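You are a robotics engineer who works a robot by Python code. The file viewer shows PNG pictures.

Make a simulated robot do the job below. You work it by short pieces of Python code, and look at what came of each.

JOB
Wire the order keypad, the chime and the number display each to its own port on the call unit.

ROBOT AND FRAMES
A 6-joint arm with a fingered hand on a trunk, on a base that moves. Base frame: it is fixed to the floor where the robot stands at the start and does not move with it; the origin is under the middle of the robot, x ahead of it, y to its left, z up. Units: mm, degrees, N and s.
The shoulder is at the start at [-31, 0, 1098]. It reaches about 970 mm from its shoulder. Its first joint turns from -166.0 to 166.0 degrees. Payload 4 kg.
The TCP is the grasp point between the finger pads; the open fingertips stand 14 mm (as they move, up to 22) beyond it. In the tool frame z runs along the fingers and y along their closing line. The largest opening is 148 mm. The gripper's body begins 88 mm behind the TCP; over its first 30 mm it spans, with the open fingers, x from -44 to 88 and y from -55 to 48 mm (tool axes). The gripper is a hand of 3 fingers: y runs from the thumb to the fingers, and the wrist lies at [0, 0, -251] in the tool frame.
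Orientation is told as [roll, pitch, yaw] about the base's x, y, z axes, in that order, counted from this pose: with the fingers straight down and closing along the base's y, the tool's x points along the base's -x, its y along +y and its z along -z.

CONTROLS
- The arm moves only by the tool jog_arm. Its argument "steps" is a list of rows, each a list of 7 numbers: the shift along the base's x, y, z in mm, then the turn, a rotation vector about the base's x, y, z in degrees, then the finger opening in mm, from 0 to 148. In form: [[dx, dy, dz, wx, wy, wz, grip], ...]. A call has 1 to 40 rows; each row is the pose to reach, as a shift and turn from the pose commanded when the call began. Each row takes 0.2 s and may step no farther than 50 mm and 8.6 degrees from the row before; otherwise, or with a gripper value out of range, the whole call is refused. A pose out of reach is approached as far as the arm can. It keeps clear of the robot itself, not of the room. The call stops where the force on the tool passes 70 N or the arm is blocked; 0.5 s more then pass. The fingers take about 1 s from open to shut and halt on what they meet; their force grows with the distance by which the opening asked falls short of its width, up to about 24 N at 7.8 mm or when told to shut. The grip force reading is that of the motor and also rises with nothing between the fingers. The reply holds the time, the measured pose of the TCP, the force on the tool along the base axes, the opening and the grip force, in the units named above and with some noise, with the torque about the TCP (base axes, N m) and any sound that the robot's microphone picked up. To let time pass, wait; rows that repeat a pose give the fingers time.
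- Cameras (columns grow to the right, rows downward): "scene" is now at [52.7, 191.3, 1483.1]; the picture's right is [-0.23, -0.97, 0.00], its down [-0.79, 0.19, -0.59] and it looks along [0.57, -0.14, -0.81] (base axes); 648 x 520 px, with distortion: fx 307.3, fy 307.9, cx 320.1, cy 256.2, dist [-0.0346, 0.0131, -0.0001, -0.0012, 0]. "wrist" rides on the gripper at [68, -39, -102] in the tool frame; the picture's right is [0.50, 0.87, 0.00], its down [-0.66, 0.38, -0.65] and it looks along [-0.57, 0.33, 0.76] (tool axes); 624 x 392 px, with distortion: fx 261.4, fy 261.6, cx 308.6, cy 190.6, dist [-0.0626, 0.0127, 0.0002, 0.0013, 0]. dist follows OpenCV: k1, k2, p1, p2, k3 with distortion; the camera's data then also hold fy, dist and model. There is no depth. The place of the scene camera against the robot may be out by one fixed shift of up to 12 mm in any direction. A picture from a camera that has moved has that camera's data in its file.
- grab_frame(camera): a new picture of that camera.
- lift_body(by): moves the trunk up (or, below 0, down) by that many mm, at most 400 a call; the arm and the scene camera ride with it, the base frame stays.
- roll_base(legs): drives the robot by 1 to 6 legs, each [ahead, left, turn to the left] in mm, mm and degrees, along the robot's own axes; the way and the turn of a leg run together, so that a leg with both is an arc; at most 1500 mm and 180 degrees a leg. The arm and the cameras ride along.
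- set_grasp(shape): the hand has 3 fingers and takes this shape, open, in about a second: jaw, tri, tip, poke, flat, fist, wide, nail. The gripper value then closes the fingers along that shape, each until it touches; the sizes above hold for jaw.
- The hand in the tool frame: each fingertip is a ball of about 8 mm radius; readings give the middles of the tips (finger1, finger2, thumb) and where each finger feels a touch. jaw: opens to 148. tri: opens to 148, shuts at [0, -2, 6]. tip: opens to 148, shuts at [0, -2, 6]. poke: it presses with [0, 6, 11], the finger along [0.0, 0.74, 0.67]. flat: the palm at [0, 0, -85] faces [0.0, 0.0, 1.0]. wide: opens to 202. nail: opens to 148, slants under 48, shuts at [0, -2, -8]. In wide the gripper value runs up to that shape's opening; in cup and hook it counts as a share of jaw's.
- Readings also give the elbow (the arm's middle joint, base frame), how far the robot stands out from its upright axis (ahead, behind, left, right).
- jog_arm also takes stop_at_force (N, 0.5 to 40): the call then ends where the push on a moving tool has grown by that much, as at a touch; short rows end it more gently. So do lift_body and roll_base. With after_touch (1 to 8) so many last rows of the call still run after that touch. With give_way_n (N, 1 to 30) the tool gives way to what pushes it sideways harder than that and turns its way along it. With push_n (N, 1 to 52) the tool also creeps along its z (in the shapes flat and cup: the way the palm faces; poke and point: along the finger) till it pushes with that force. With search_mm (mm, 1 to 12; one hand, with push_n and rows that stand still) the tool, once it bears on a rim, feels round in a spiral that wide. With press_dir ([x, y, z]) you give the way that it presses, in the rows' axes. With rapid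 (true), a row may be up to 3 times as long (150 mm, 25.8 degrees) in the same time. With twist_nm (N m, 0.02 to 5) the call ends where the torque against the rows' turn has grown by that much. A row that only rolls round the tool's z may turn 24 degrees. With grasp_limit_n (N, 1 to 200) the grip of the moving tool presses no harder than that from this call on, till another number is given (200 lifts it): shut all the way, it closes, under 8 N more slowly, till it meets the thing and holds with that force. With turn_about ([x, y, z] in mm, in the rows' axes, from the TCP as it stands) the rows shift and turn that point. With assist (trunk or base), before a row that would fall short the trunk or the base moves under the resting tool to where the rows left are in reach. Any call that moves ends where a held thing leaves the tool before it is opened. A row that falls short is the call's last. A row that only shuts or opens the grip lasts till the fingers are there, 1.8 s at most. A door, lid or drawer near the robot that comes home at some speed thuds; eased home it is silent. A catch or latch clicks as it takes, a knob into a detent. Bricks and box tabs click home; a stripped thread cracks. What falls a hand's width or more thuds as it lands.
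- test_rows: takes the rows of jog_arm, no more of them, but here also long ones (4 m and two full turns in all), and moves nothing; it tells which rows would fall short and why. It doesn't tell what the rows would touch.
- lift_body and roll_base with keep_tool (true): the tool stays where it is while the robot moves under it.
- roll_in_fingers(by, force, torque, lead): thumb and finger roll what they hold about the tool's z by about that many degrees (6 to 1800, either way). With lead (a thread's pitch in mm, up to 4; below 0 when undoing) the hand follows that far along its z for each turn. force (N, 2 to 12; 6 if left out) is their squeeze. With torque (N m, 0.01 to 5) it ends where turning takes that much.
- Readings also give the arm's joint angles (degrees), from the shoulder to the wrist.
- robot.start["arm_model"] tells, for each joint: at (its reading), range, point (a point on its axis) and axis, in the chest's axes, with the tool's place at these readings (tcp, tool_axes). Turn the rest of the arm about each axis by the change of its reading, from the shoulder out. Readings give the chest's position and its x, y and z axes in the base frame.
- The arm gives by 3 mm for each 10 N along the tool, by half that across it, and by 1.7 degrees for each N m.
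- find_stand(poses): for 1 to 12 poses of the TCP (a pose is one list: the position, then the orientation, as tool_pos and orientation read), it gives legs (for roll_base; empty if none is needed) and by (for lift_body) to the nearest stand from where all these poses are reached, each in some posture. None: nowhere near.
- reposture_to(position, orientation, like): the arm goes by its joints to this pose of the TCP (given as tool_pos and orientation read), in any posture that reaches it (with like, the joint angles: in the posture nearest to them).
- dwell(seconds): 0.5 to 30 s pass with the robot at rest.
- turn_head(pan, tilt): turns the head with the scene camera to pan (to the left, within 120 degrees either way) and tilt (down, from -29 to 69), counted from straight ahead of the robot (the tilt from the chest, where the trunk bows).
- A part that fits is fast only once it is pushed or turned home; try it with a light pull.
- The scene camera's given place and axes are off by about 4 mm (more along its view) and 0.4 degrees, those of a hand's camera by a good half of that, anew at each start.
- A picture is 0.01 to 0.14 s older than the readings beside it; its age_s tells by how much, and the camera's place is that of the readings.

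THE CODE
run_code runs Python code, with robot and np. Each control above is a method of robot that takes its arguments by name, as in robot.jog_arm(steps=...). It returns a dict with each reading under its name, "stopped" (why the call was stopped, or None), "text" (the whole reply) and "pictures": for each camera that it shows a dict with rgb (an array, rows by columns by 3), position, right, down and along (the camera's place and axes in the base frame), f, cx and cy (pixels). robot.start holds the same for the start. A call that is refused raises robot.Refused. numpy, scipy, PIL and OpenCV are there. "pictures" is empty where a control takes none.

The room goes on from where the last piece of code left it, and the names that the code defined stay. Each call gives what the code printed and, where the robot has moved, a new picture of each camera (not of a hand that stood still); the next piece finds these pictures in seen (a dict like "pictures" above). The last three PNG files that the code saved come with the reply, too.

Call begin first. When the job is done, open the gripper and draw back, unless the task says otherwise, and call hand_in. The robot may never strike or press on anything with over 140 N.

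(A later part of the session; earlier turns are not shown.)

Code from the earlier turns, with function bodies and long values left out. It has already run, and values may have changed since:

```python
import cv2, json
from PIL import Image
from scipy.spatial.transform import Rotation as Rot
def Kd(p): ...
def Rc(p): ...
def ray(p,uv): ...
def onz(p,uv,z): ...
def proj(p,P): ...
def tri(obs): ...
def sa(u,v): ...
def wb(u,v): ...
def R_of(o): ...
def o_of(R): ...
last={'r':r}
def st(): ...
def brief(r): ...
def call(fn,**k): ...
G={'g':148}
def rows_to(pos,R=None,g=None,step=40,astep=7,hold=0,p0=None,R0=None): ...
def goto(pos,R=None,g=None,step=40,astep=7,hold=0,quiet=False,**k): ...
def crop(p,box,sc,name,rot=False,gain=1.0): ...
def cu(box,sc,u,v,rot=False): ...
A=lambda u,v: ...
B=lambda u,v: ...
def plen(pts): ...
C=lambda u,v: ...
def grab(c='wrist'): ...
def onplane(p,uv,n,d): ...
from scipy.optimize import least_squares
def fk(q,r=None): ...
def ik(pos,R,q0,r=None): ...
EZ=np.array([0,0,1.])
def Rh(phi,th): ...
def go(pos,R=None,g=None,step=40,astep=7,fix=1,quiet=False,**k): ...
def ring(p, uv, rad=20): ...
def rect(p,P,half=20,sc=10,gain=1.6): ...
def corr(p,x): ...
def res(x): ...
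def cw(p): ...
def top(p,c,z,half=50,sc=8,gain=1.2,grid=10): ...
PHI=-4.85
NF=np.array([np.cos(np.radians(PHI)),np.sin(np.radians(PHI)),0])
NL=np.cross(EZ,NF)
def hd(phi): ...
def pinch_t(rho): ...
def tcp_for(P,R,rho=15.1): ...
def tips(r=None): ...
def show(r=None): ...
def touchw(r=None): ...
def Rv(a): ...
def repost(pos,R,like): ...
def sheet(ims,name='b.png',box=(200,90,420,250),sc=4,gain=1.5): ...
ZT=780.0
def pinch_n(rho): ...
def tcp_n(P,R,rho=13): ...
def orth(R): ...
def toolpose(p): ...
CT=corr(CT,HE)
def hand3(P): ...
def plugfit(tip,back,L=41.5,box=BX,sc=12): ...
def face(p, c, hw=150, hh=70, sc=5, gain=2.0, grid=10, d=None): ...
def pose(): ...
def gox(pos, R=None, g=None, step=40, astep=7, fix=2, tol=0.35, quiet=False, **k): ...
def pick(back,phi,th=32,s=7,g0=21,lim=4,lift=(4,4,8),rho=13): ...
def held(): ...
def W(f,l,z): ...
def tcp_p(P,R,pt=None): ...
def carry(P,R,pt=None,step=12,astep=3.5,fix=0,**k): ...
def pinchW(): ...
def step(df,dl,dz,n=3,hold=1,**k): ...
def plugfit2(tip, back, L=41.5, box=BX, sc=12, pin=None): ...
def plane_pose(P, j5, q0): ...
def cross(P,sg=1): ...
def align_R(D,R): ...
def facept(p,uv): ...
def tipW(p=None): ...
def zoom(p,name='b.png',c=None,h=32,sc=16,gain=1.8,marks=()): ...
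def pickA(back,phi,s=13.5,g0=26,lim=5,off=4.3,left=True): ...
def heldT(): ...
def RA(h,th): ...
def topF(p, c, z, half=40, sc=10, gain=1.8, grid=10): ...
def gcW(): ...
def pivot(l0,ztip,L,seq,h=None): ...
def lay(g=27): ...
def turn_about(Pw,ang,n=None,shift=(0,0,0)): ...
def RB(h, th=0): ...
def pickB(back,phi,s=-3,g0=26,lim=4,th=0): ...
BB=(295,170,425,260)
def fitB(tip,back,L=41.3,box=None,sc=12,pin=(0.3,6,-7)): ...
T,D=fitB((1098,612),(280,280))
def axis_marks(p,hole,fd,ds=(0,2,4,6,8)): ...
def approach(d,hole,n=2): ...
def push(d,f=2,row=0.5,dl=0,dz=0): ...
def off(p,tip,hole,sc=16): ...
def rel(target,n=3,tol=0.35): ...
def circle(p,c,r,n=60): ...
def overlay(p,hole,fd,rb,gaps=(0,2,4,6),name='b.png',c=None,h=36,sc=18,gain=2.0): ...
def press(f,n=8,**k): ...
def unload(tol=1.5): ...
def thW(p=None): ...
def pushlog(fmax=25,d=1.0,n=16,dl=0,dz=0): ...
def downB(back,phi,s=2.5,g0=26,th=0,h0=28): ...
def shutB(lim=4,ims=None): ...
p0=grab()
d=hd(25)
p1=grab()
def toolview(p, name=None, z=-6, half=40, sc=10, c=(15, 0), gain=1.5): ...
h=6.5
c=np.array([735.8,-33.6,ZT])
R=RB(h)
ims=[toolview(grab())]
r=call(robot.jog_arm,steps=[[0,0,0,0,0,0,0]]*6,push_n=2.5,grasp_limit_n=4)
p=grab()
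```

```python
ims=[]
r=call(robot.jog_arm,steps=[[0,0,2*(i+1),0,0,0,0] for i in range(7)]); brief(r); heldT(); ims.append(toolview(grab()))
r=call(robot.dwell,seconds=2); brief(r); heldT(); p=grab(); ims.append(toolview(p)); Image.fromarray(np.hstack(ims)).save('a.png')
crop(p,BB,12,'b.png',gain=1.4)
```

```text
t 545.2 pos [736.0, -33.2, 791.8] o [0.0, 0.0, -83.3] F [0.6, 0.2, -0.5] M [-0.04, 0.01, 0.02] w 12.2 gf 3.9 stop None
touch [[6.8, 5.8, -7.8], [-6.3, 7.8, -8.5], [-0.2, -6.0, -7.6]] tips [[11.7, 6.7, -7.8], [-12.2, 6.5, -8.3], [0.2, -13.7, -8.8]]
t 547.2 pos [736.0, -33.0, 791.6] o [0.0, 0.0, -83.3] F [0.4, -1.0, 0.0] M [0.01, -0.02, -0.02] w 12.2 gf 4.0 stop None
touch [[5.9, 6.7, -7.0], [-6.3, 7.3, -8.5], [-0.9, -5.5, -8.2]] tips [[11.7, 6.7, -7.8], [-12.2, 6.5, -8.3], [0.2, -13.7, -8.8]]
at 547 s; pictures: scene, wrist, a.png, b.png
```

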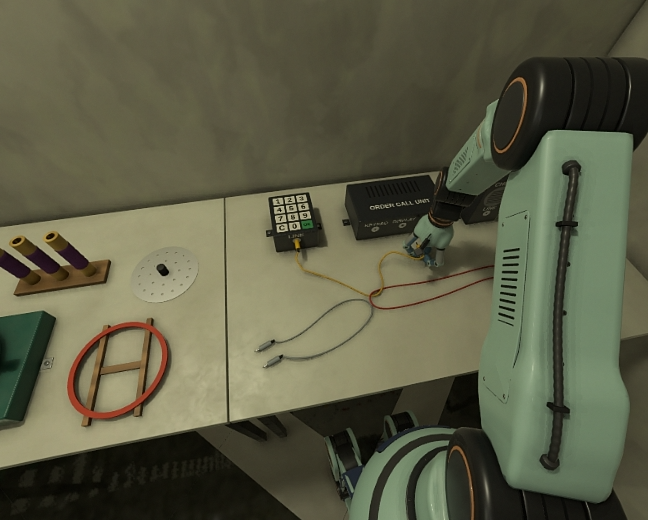

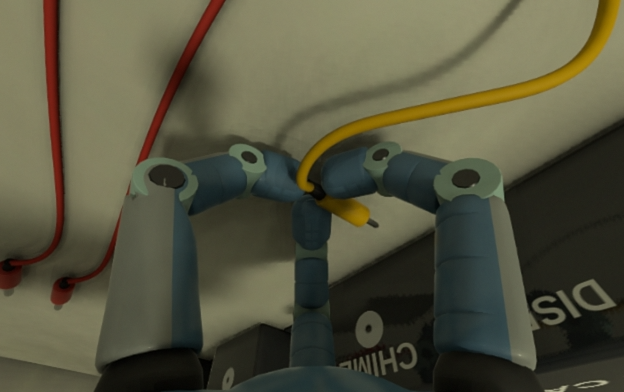

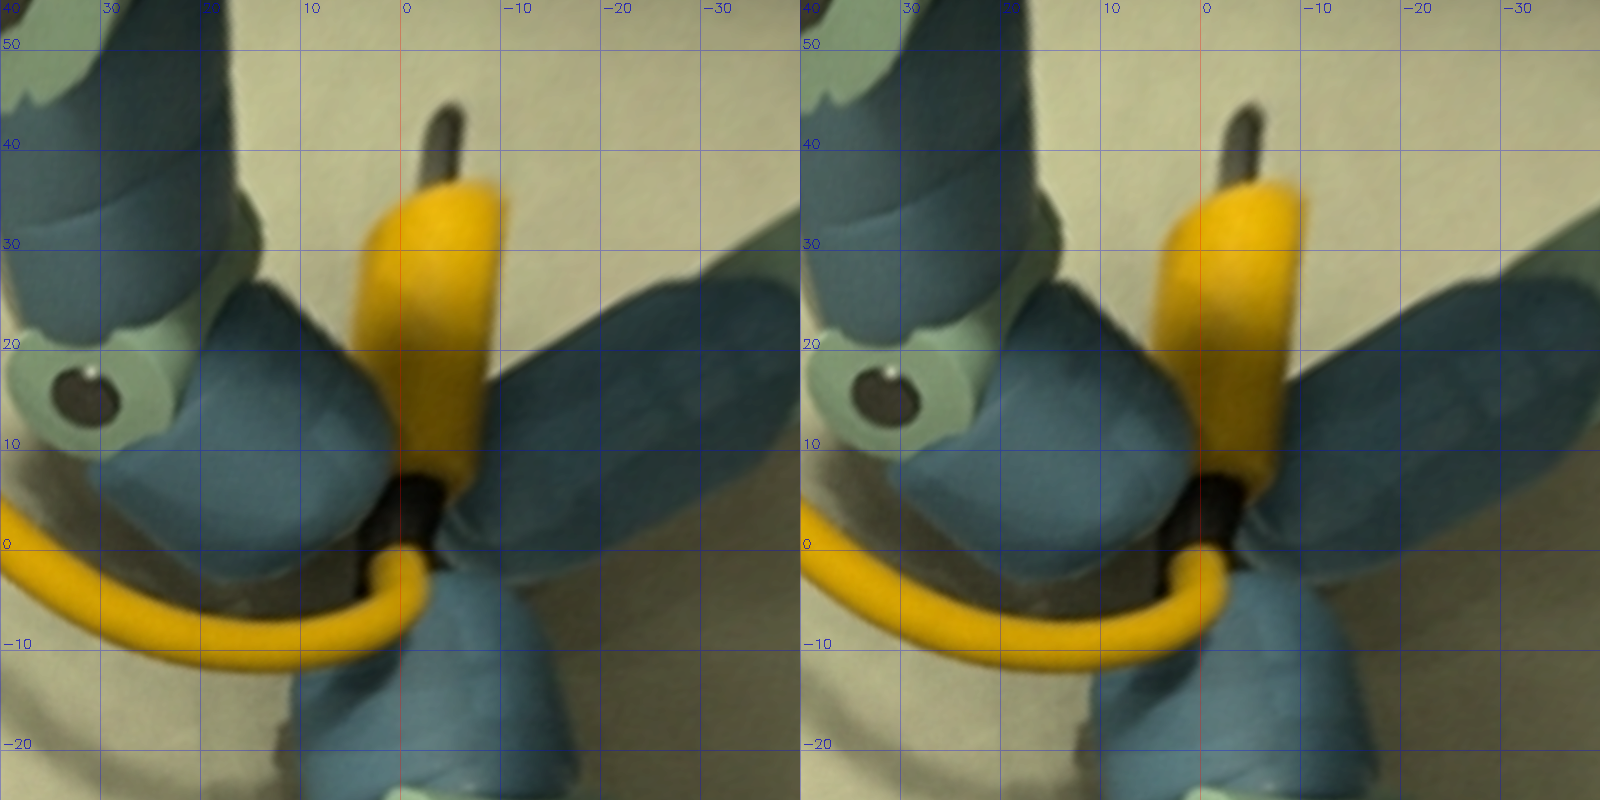

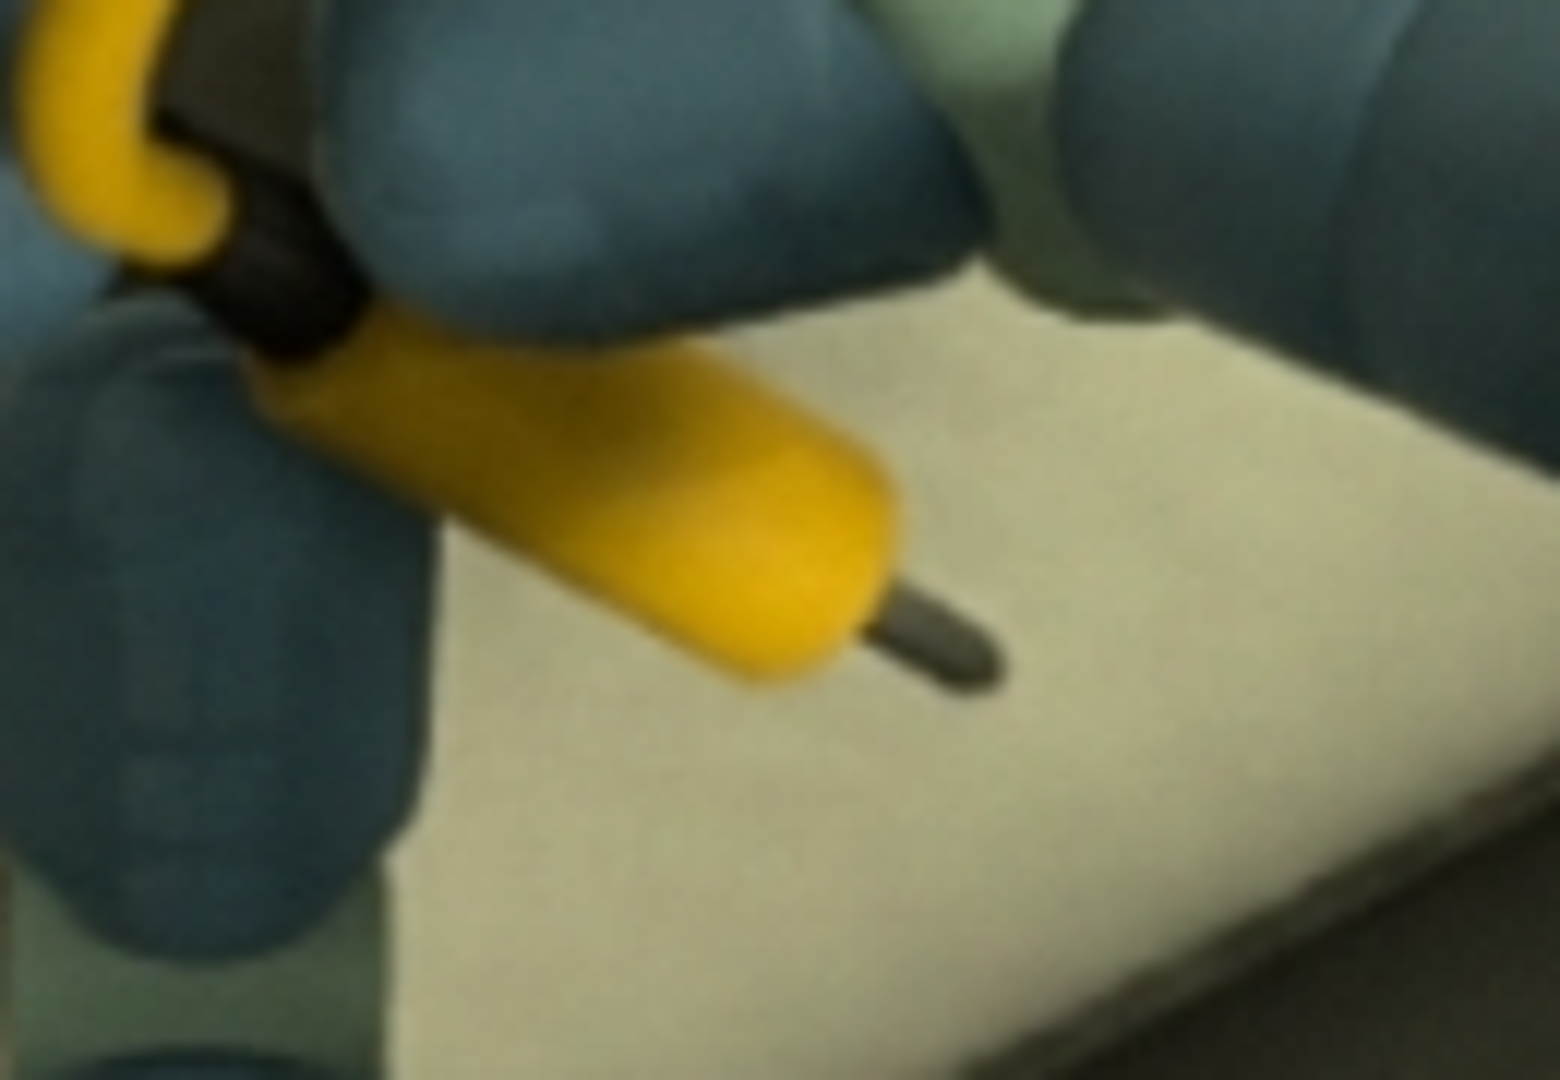

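```python
def setT(tip_px,back=(0,6.3,-6.8),L=41.3):
    global T,D
    o,v=ray(CT,tip_px); b=np.array(back,float)
    # far intersection of the ray with the sphere of radius L about the barrel's rear
    w=o-b; B_=w@v; s=-B_+np.sqrt(B_*B_-(w@w-L*L)); T=o+s*v; D=(T-b)/L
    print('T',T.round(2),'yaw-left %.1f nose-down %.1f'%(np.degrees(np.arctan2(D[0],D[1])),np.degrees(np.arcsin(D[2]))))
def Rins(extra=0):
    from scipy.optimize import least_squares as ls
    so=ls(lambda x:RB(x[0],x[1])@D-NF,[PHI,0]); return RB(so.x[0],so.x[1]+extra),so.x
setT(cu(BB,12,995,677))
R,x=Rins(); print(x)
HOLE=np.array([142.5,825.7]); FD=826.9
t,_=pose()
r=gox(t+[0,10,32],None,step=6,fix=0); heldT()
r=carry(W(FD-30,HOLE[0],HOLE[1]),R,pt=T,step=8,astep=2); heldT()
r=carry(W(FD-12,HOLE[0],HOLE[1]),R,pt=T,step=4,astep=2,stop_at_force=3); heldT()
p=grab(); crop(p,BB,12,'a.png',gain=1.6); print(tipW(p))
```

```text
T [-7.  46.8 -3. ] yaw-left -9.8 nose-down 5.3
[4.9 5.4]
err [0.92, 0.42, -0.56] ang 0.13 n 0 F [0.2, 0.5, -0.8] w 12.2 gf 3.9 None
touch [[6.2, 5.8, -6.9], [-5.8, 7.0, -7.6], [0.0, -5.8, -7.9]] tips [[11.7, 6.7, -7.8], [-12.2, 6.5, -8.3], [0.2, -13.7, -8.8]]
err [1.29, -0.81, 1.13] ang 0.43 n 0 F [0.8, 0.4, -1.1] w 12.1 gf 4.3 None
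touch [[5.8, 6.1, -6.9], [-5.7, 7.4, -8.2], [0.4, -6.0, -7.5]] tips [[11.7, 6.7, -7.8], [-12.2, 6.5, -8.3], [0.2, -13.7, -8.8]]
err [-0.68, -0.33, -2.73] ang 0.29 n 0 F [0.2, -1.2, -0.1] w 12.1 gf 4.2 None
touch [[5.7, 5.9, -7.0], [-6.2, 7.2, -8.2], [-0.1, -6.3, -8.0]] tips [[11.7, 6.7, -7.8], [-12.2, 6.5, -8.3], [0.2, -13.7, -8.8]]
[-12.4 141.9 823.1]
at 554 s; pictures: scene, wrist, a.png
```

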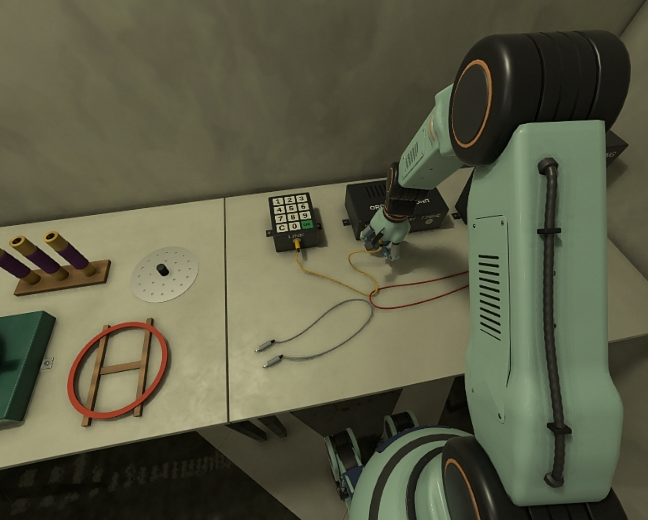

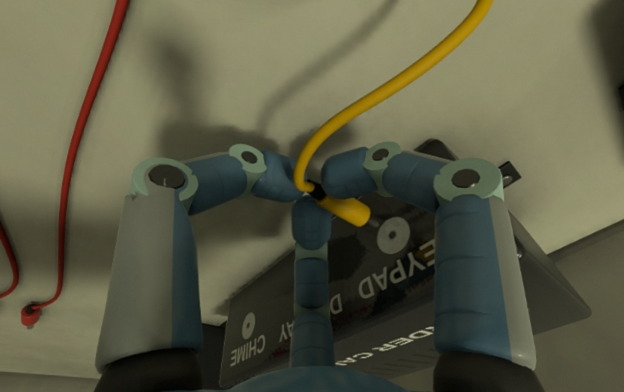

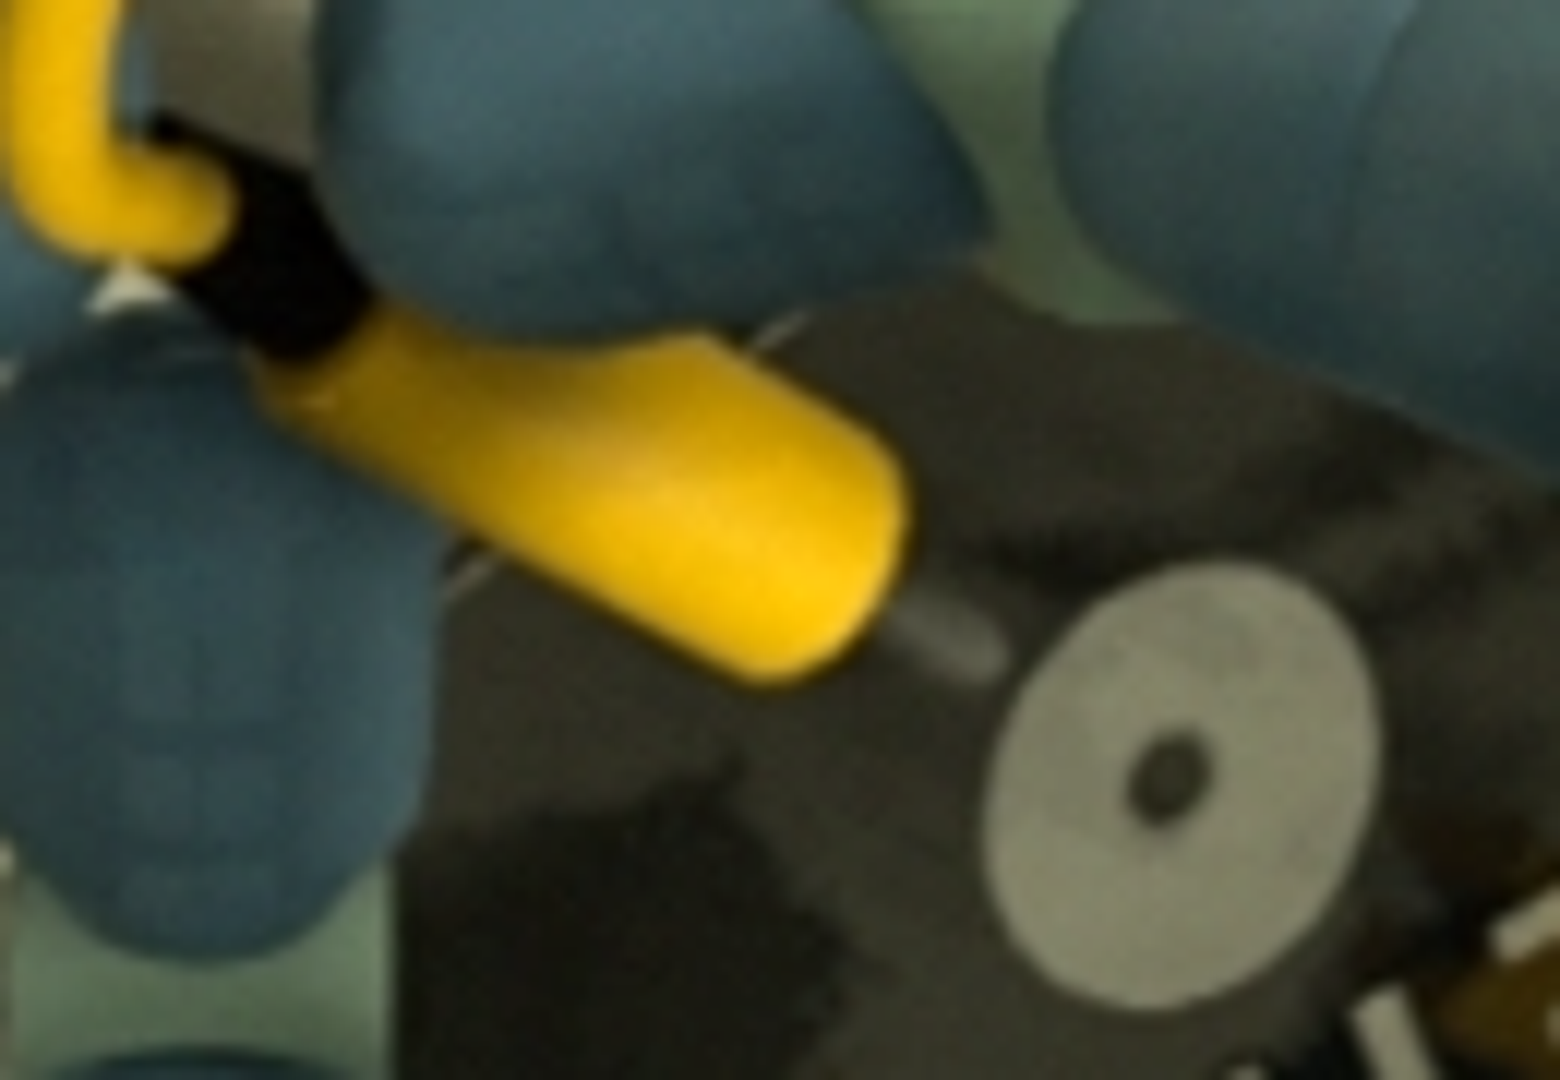

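```python
from scipy.ndimage import map_coordinates
from scipy.optimize import minimize
def ringfit(p,hole=None,fd=None,depth=False,rr=11.3):
    hole=HOLE if hole is None else hole; fd=FD if fd is None else fd
    im=cv2.GaussianBlur(p['rgb'].astype(np.float32),(0,0),0.5); cam=cw(p)
    a=np.radians(np.arange(0,360,4)); g=im[...,1]
    def samp(x,r_,ch=None):
        P=(fd+x[2])*NF+(hole[0]+x[0]+r_*np.cos(a))[:,None]*NL+(hole[1]+x[1]+r_*np.sin(a))[:,None]*EZ
        u=proj(cam,P); return np.stack([map_coordinates(im[...,c],[u[:,1],u[:,0]],order=1) for c in range(3)],1)
    def greyish(c): 
        m=c.mean(1)+6; return (np.abs(c[:,0]-c[:,1])<0.16*m)&(c[:,1]-c[:,2]<0.42*m)&(c[:,2]<c[:,1]*1.0)
    def score(x,w=0.9):
        i=samp(x,rr-w); o=samp(x,rr+w); ok=greyish(samp(x,rr-2.2))&(samp(x,rr+2.2).max(1)<samp(x,rr-2.2)[:,1])
        return np.clip(i[:,1]-o[:,1],-10,80)[ok].sum()/len(a)
    best=max(((score([l,z,0],1.3),l,z) for l in np.arange(-5,5.1,1) for z in np.arange(-5,5.1,1)))
    x0=np.array([best[1],best[2],0.]); ok=greyish(samp(x0,rr-2.4))&(samp(x0,rr+2.4).max(1)<samp(x0,rr-2.4)[:,1])
    ok=ok&np.roll(ok,1)&np.roll(ok,-1)
    # edge position along each radius
    rs=np.arange(rr-2.4,rr+2.41,0.2); prof=np.stack([samp(x0,r_)[:,1] for r_ in rs],1); E=[];A=[]
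    for k in np.where(ok)[0]:
        hi,lo=prof[k,:4].mean(),prof[k,-4:].mean()
        if hi-lo<12: continue
        j=np.argmax(prof[k]<(hi+lo)/2)
        if j==0: continue
        e=rs[j-1]+0.2*(prof[k,j-1]-(hi+lo)/2)/(prof[k,j-1]-prof[k,j]); E.append(e);A.append(a[k])
    E=np.array(E);A=np.array(A)
    so=least_squares(lambda y:y[0]*np.cos(A)+y[1]*np.sin(A)+y[2]-E,[0,0,rr],loss='soft_l1',f_scale=.2)
    c=np.array(hole)+x0[:2]+so.x[:2]
    last['ring']=(len(E),so.x[2],np.std(so.fun)); return c
def err(p=None,show=True):
    p=p or grab(); c=ringfit(p); P=tipW(p); P[0]-=FD-826.6
    e=np.array([P[0],P[1]-c[0],P[2]-c[1]])
    if show: print('tip rel. hole',e.round(2),'ring',c.round(1),'n,r,sd',np.round(last['ring'],2))
    last['pe']=p; last['c']=c; return e
def align(d,n=4,tol=0.45,gain=0.8):
    for i in range(n):
        e=err(); m=np.array([-d,0,0])-e
        if np.abs(m[1:]).max()<tol and abs(m[0])<1: break
        m=m*np.array([0.9,gain,gain]) if i else m*np.array([0.85,1,1])
        r=step(*m,n=max(2,int(np.abs(m).max()/2)),stop_at_force=2.5)
        if r['stopped']: print(r['stopped']); break
    else: e=err()
    return e
def look(name='a.png',h=34,sc=16,gain=2.0):
    p=last['pe']; c=last['c']; cam=cw(p)
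    marks=[(proj(CT,T),(255,0,0))]+[(proj(cam,W(FD-d,*c)),(0,255,255) if d==0 else (0,255,0)) for d in (0,3,6)]
    return zoom(p,name,c=proj(CT,T),h=h,sc=sc,gain=gain,marks=marks)
err(p); 
e=align(4); look()
```

```text
tip rel. hole [-12.7  -0.4  -1. ] ring [142.4 824. ] n,r,sd [90.  11.2  0.1]
tip rel. hole [-12.7  -0.4  -1. ] ring [142.4 824. ] n,r,sd [90.  11.2  0.1]
tip rel. hole [-3.3 -0.8 -0.9] ring [144.  827.8] n,r,sd [83.  11.   0.1]
tip rel. hole [-4.9  1.1  0.2] ring [143.2 825.7] n,r,sd [84.  11.2  0.1]
tip rel. hole [-4.5 -0.   1.6] ring [142.3 825.6] n,r,sd [81.  11.2  0.1]
tip rel. hole [-3.3  0.6 -0.3] ring [144.4 825.8] n,r,sd [81.  11.2  0.1]
at 557 s; pictures: scene, wrist, a.png
```

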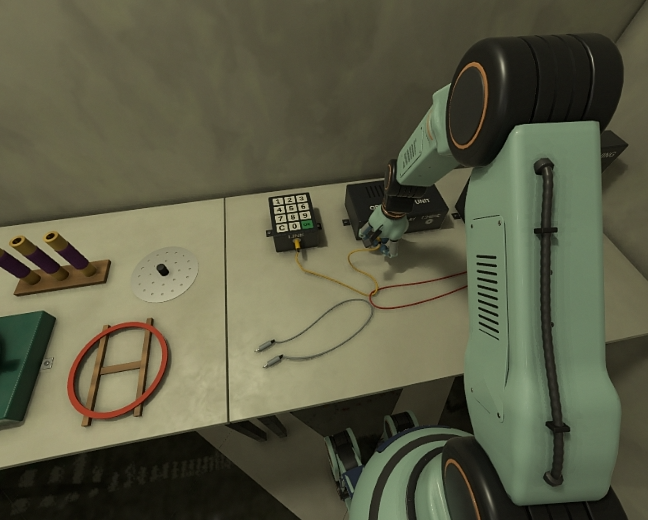

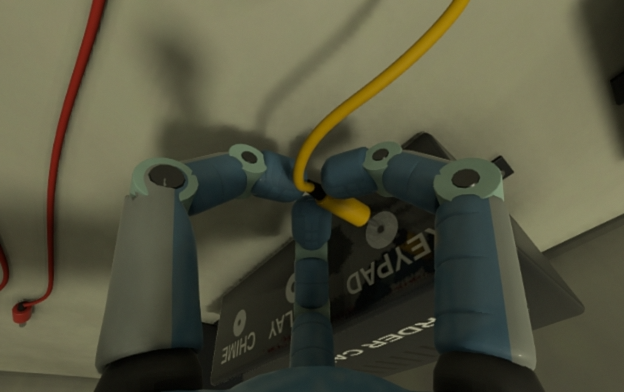

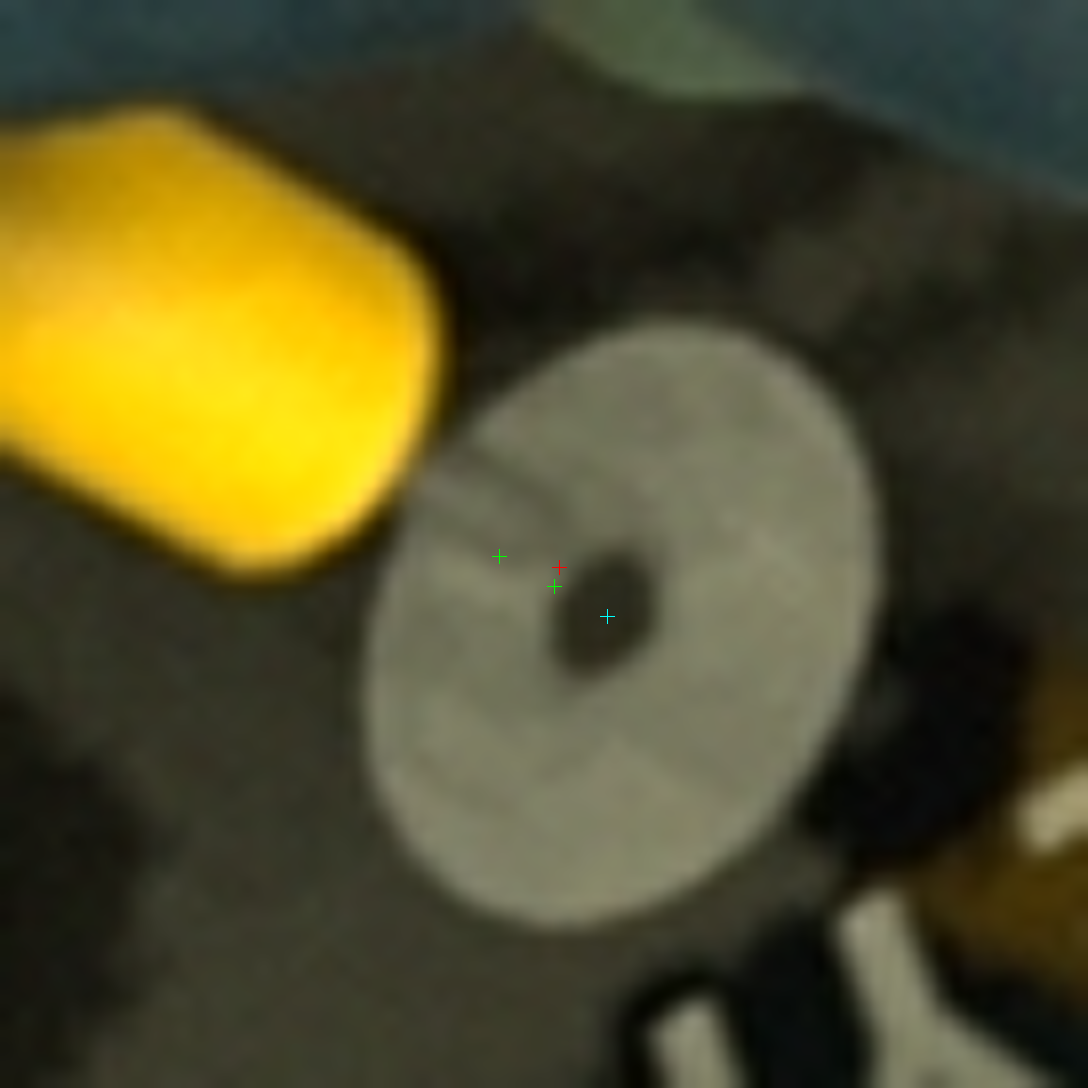

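```python
RS=[]
for i in range(6):
    call(robot.dwell,seconds=.5); e=err(show=False); RS.append(np.r_[e,last['c'],last['ring'][1]])
RS=np.array(RS); np.set_printoptions(precision=2,suppress=True); print(RS); print(RS.mean(0))
print(np.polyfit(RS[:,0],RS[:,5],1))
```

```text
[[ -3.32   0.55  -0.39 144.33 825.9   11.16]
 [ -3.32   0.54  -0.36 144.34 825.87  11.16]
 [ -3.32   0.55  -0.37 144.33 825.87  11.16]
 [ -3.32   0.54  -0.37 144.34 825.87  11.16]
 [ -3.32   0.54  -0.38 144.34 825.88  11.16]
 [ -3.32   0.54  -0.37 144.34 825.87  11.16]]
[ -3.32   0.54  -0.37 144.34 825.88  11.16]
[-0.51  9.46]
at 560 s; pictures: scene, wrist
```

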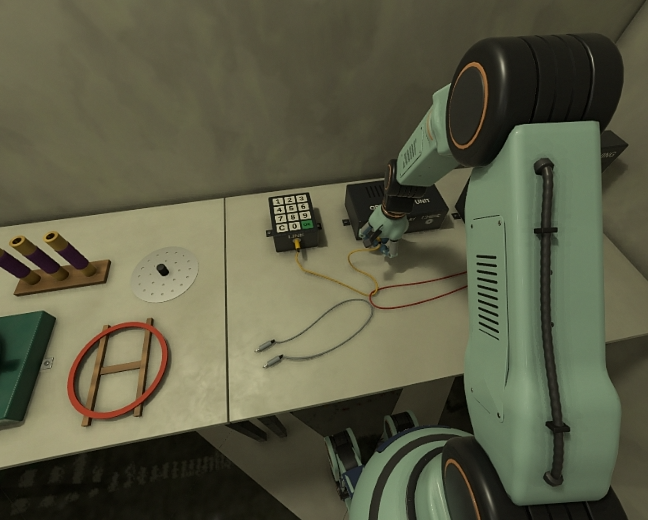

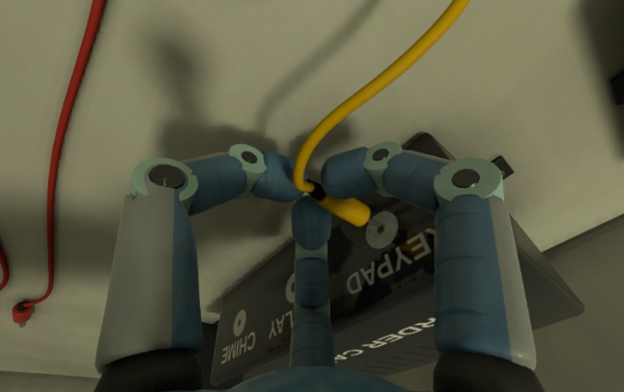

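```python
RR=11.17
def err(p=None,show=True):
    p=p or grab(); c=ringfit(p); cam=np.array(cw(p)['position']); H=W(FD,*c); Ht=cam+(H-cam)*RR/last['ring'][1]
    t,Rn=toolpose(p); X=t+Rn@T; d=X-Ht; e=np.array([d@NF,d@NL,d[2]]); d0=X-H
    if show: print('tip rel. hole',e.round(2),'(by pose',np.array([d0@NF,d0@NL,d0[2]]).round(1),') ring',c.round(1),'n,r,sd',np.round(last['ring'],2))
    last['pe']=p; last['c']=c; return e
r=push(3,f=2,dl=-0.5,dz=0.3); e=err(); look()
```

```text
tip [ -1.35 141.5  825.92] F(f,l,z) [0.28 0.22 0.1 ] None None
touch [[5.7, 6.6, -6.5], [-6.0, 7.3, -8.0], [-0.5, -5.4, -8.3]] tips [[11.7, 6.7, -7.8], [-12.2, 6.5, -8.3], [0.2, -13.7, -8.8]]
tip rel. hole [-2.11 -0.62  0.44] (by pose [-1.7 -0.9  0.1] ) ring [142.4 825.8] n,r,sd [78.   11.12  0.1 ]
at 561 s; pictures: scene, wrist, a.png
```

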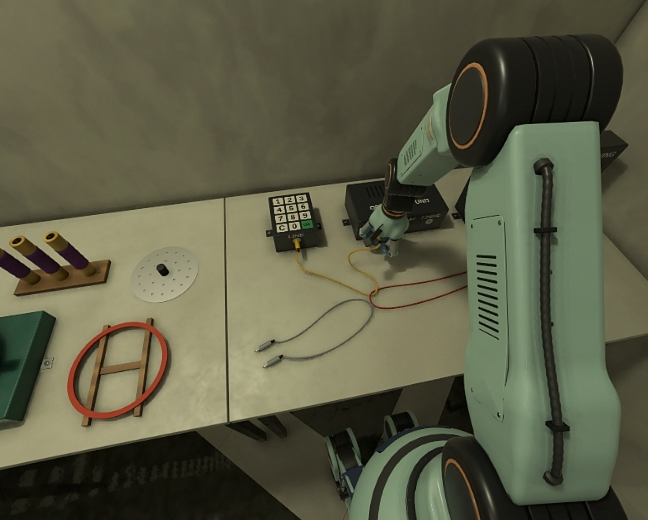

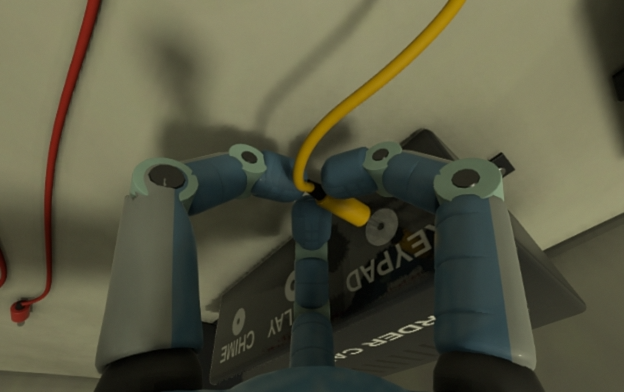

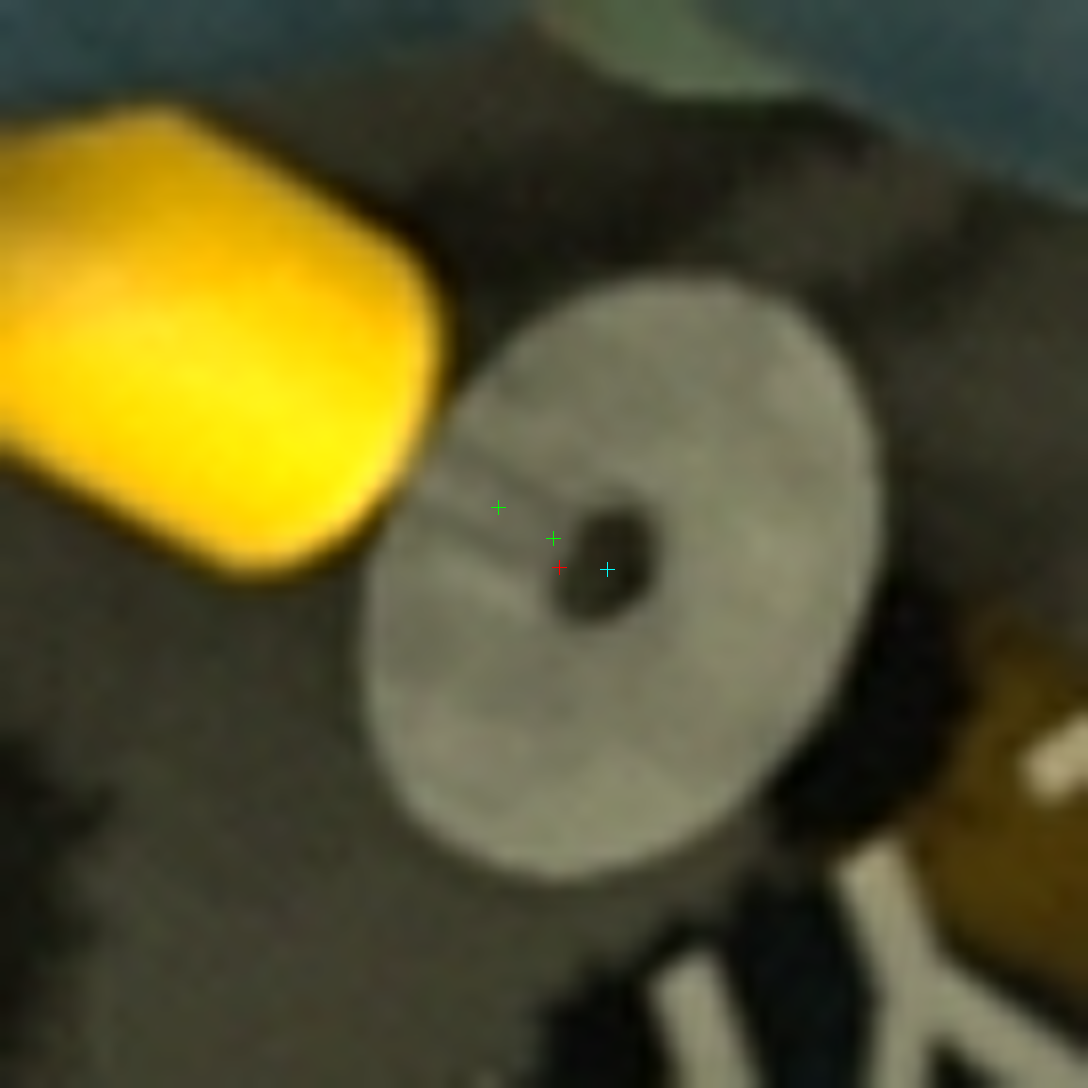

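```python
r=push(2.5,f=2.5,dl=0.4,dz=-0.2); e=err(); ims=[look(None,sc=12)]
r=push(3,f=3); e=err(); ims.append(look(None,sc=12)); Image.fromarray(np.hstack(ims)).save('a.png')
```

```text
tip [  0.74 142.67 824.74] F(f,l,z) [-0.71  0.14  0.3 ] None None
touch [[6.3, 6.3, -7.1], [-6.0, 7.0, -7.6], [0.5, -6.0, -8.5]] tips [[11.7, 6.7, -7.8], [-12.2, 6.5, -8.3], [0.2, -13.7, -8.8]]
tip rel. hole [ 0.7  -0.21 -1.24] (by pose [ 0.4 -0.1 -1. ] ) ring [142.7 825.8] n,r,sd [75.   11.2   0.12]
tip [  3.76 143.16 824.75] F(f,l,z) [-1.55 -0.63 -0.1 ] None None
touch [[5.6, 6.5, -7.2], [-5.6, 6.2, -8.1], [-0.4, -5.7, -7.6]] tips [[11.6, 4.5, -8.1], [-12.1, 4.9, -10.1], [0.2, -13.7, -8.8]]
tip rel. hole [ 3.7   0.8  -0.51] (by pose [ 3.5  0.9 -0.3] ) ring [142.2 825.1] n,r,sd [69.   11.2   0.13]
at 564 s; pictures: scene, wrist, a.png
```

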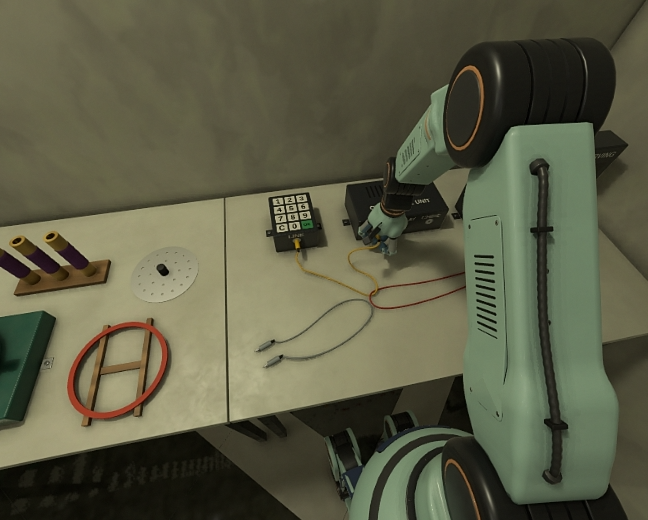

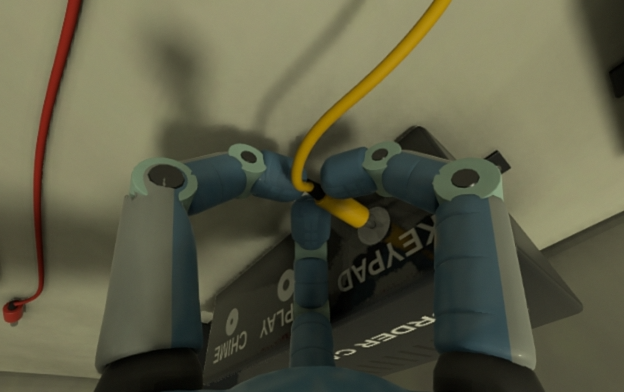

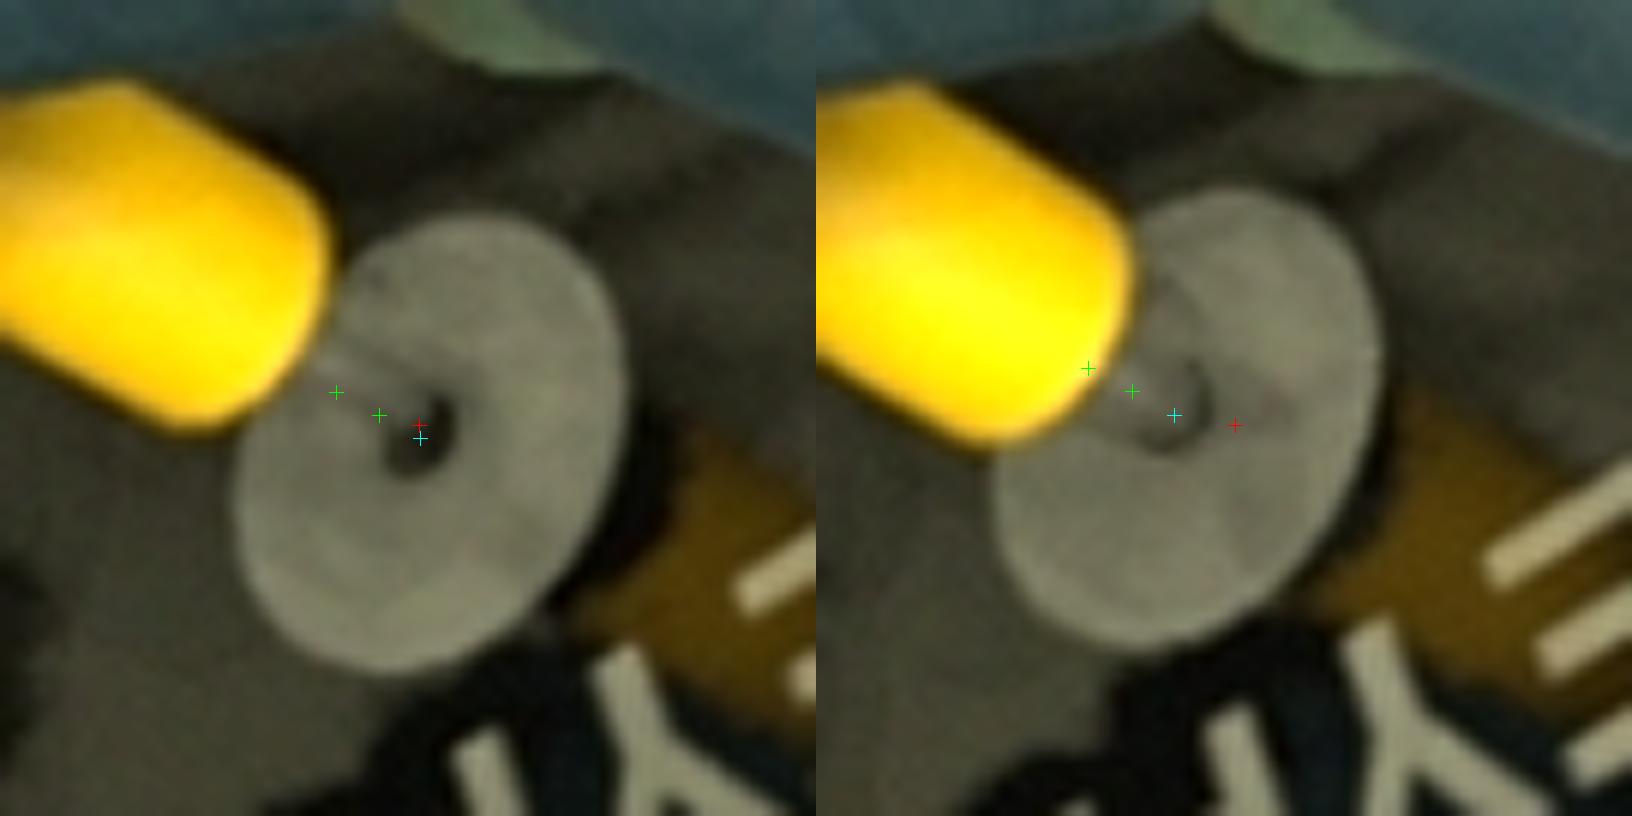

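```python
r=push(3,f=3,dl=-0.6,dz=0.3); brief(r); e=err(); ims=[look(None,sc=12)]
r=push(3,f=3); brief(r); e=err(); ims.append(look(None,sc=12)); Image.fromarray(np.hstack(ims)).save('a.png')
```

```text
tip [  7.03 141.82 826.16] F(f,l,z) [-3.45 -0.69 -0.2 ] None None
touch [[5.7, 4.6, -6.7], [-6.1, 6.0, -7.4], [0.0, -7.0, -8.7]] tips [[12.3, 4.9, -9.0], [-11.1, 4.7, -9.3], [0.2, -13.7, -8.8]]
t 565.5 pos [795.2, 74.9, 817.6] o [5.6, 0.0, -85.4] F [-3.5, -0.4, -0.2] M [0.01, -0.04, 0.04] w 12.3 gf 4.2 stop None
tip rel. hole [ 6.17 -0.4   0.62] (by pose [ 6.7 -0.7  0.1] ) ring [142.5 826. ] n,r,sd [65.   11.11  0.16]
tip [  6.48 142.29 824.86] F(f,l,z) [-1.83  0.25 -0.1 ] stopped in row 6: the force on the tool changed by as much as was asked; the commanded pose now lies on the row's line, as far along as the tool got None
touch [[5.9, 4.5, -7.2], [-4.7, 5.7, -7.9], [0.3, -6.9, -8.3]] tips [[12.3, 4.9, -9.0], [-11.1, 4.7, -9.3], [0.2, -13.7, -8.8]]
t 567.5 pos [795.9, 75.5, 818.2] o [5.8, 0.0, -85.4] F [-1.8, 0.4, -0.1] M [0.01, -0.04, -0.01] w 12.3 gf 4.1 stop stopped in row 6: the force on the tool changed by as much as was asked; the commanded pose now lies on the row's line, as far along as the tool got
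tip rel. hole [ 7.06 -0.77 -0.05] (by pose [ 6.2 -0.3  0.7] ) ring [142.6 824.2] n,r,sd [65.   11.27  0.12]
at 568 s; pictures: scene, wrist, a.png
```

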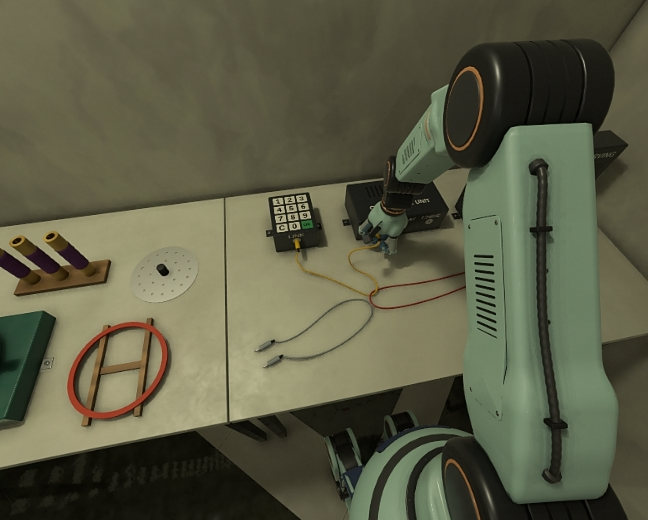

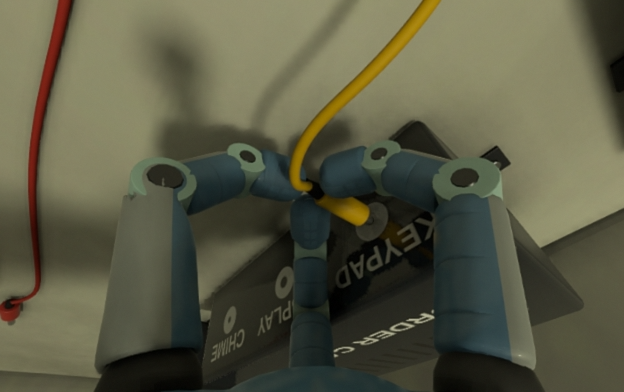

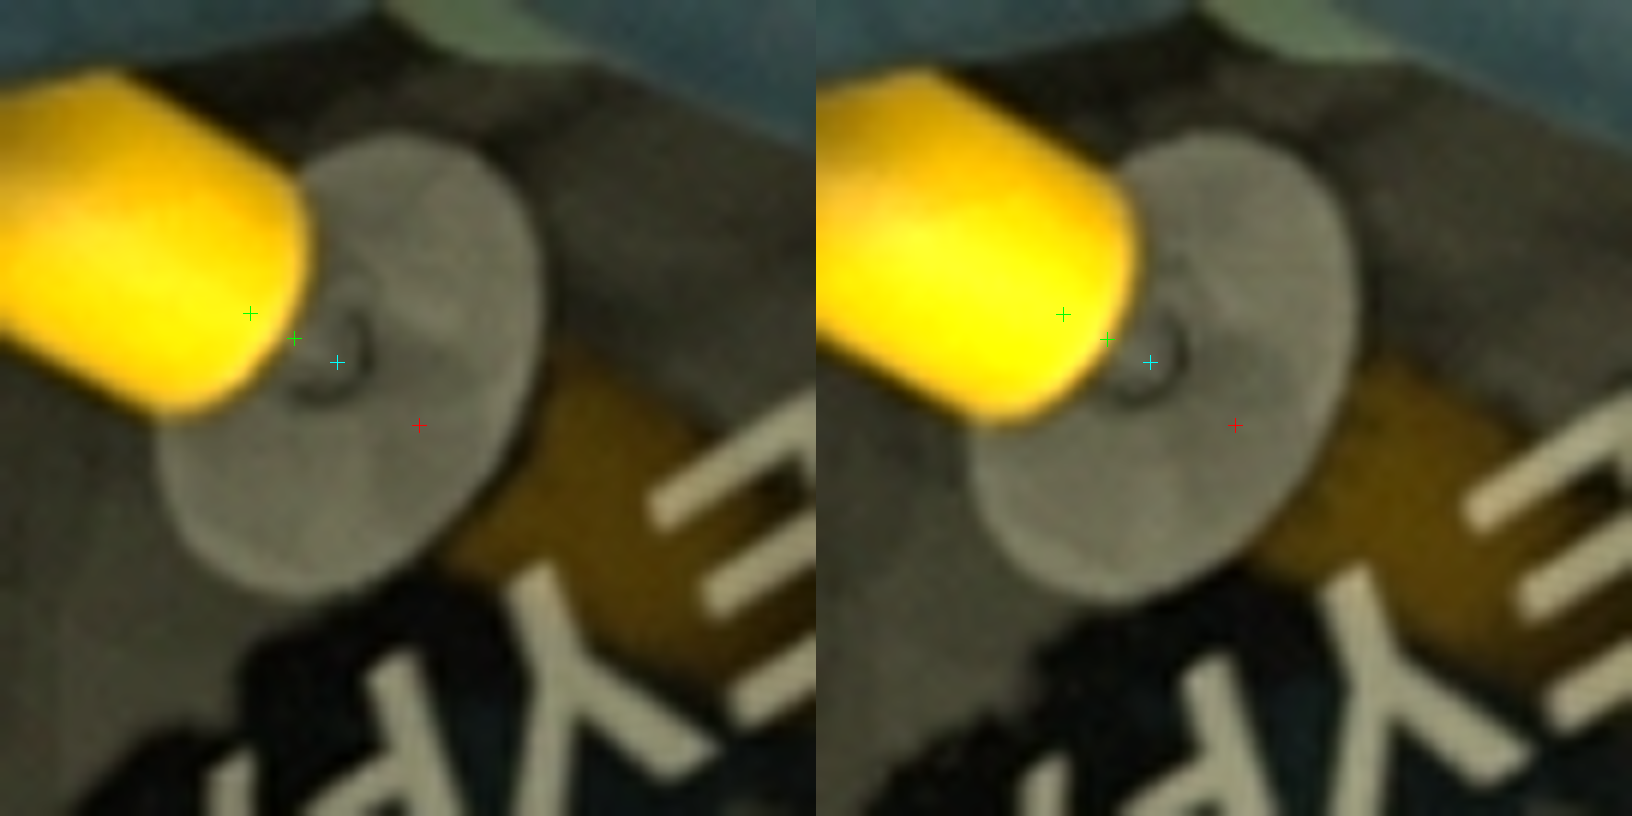

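```python
def release_and_lean(fb,th=20,g=20,h=None,dl=0,dz=1.0):
    # fb: distance of the boot's end from the front
    t,R=pose(); c=last['c']
    piv=t+R@np.array([0,-6,-7.5]); ax=-np.cross(EZ,hd(PHI))*0  # placeholder
    Rn=RB(np.degrees(np.arctan2(R[1,1],R[0,1])),np.degrees(np.arcsin(R[2,1]))+4)
    dv=Rot.from_matrix(Rn@R.T).as_rotvec(degrees=True)
    r=call(robot.jog_arm,steps=[[0,0,0,*map(float,dv*0.5),G['g']],[0,0,0,*map(float,dv),g],[0,0,0,*map(float,dv),g]],turn_about=list(map(float,R@np.array([0,6,-7.5])))); G['g']=g; brief(r); heldT()
    r=carry(W(FD-fb-8-4,HOLE[0]+dl,HOLE[1]+dz),RB(PHI if h is None else h,th),pt=np.array([0,-8-g/2,-8.3]),step=2,astep=2.5,fix=0,stop_at_force=4)
    r=call(robot.jog_arm,steps=[[0,0,0,0,0,0,g]],grasp_limit_n=200); heldT(); print(thW(), r['joint angles'])
    return r
r=release_and_lean(44.8)
p=grab(); Image.fromarray(cv2.resize(p['rgb'][110:290,200:460],None,fx=5,fy=5,interpolation=cv2.INTER_CUBIC)).save('a.png')
```

```text
t 568.6 pos [796.1, 74.6, 817.4] o [9.8, 0.0, -85.1] F [-3.5, 1.6, -1.5] M [-0.05, -0.14, -0.1] w 19.5 gf 0.0 stop None
touch [None, [-51.2, 36.8, -41.1], None] tips [[16.5, 7.9, -8.9], [-15.8, 8.3, -8.6], [-0.4, -18.1, -7.8]]
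err [-0.65, 0.36, -2.17] ang 0.27 n 0 F [0.2, 0.3, 0.7] w 20.7 gf 0.0 None
touch None tips [[16.5, 7.9, -8.9], [-15.9, 9.6, -7.4], [-0.4, -18.1, -7.8]]
[-57.39 142.61 824.01] [12.9, 32.6, 0.0, 113.3, 40.6, 7.1, -47.1]
at 571 s; pictures: scene, wrist, a.png
```

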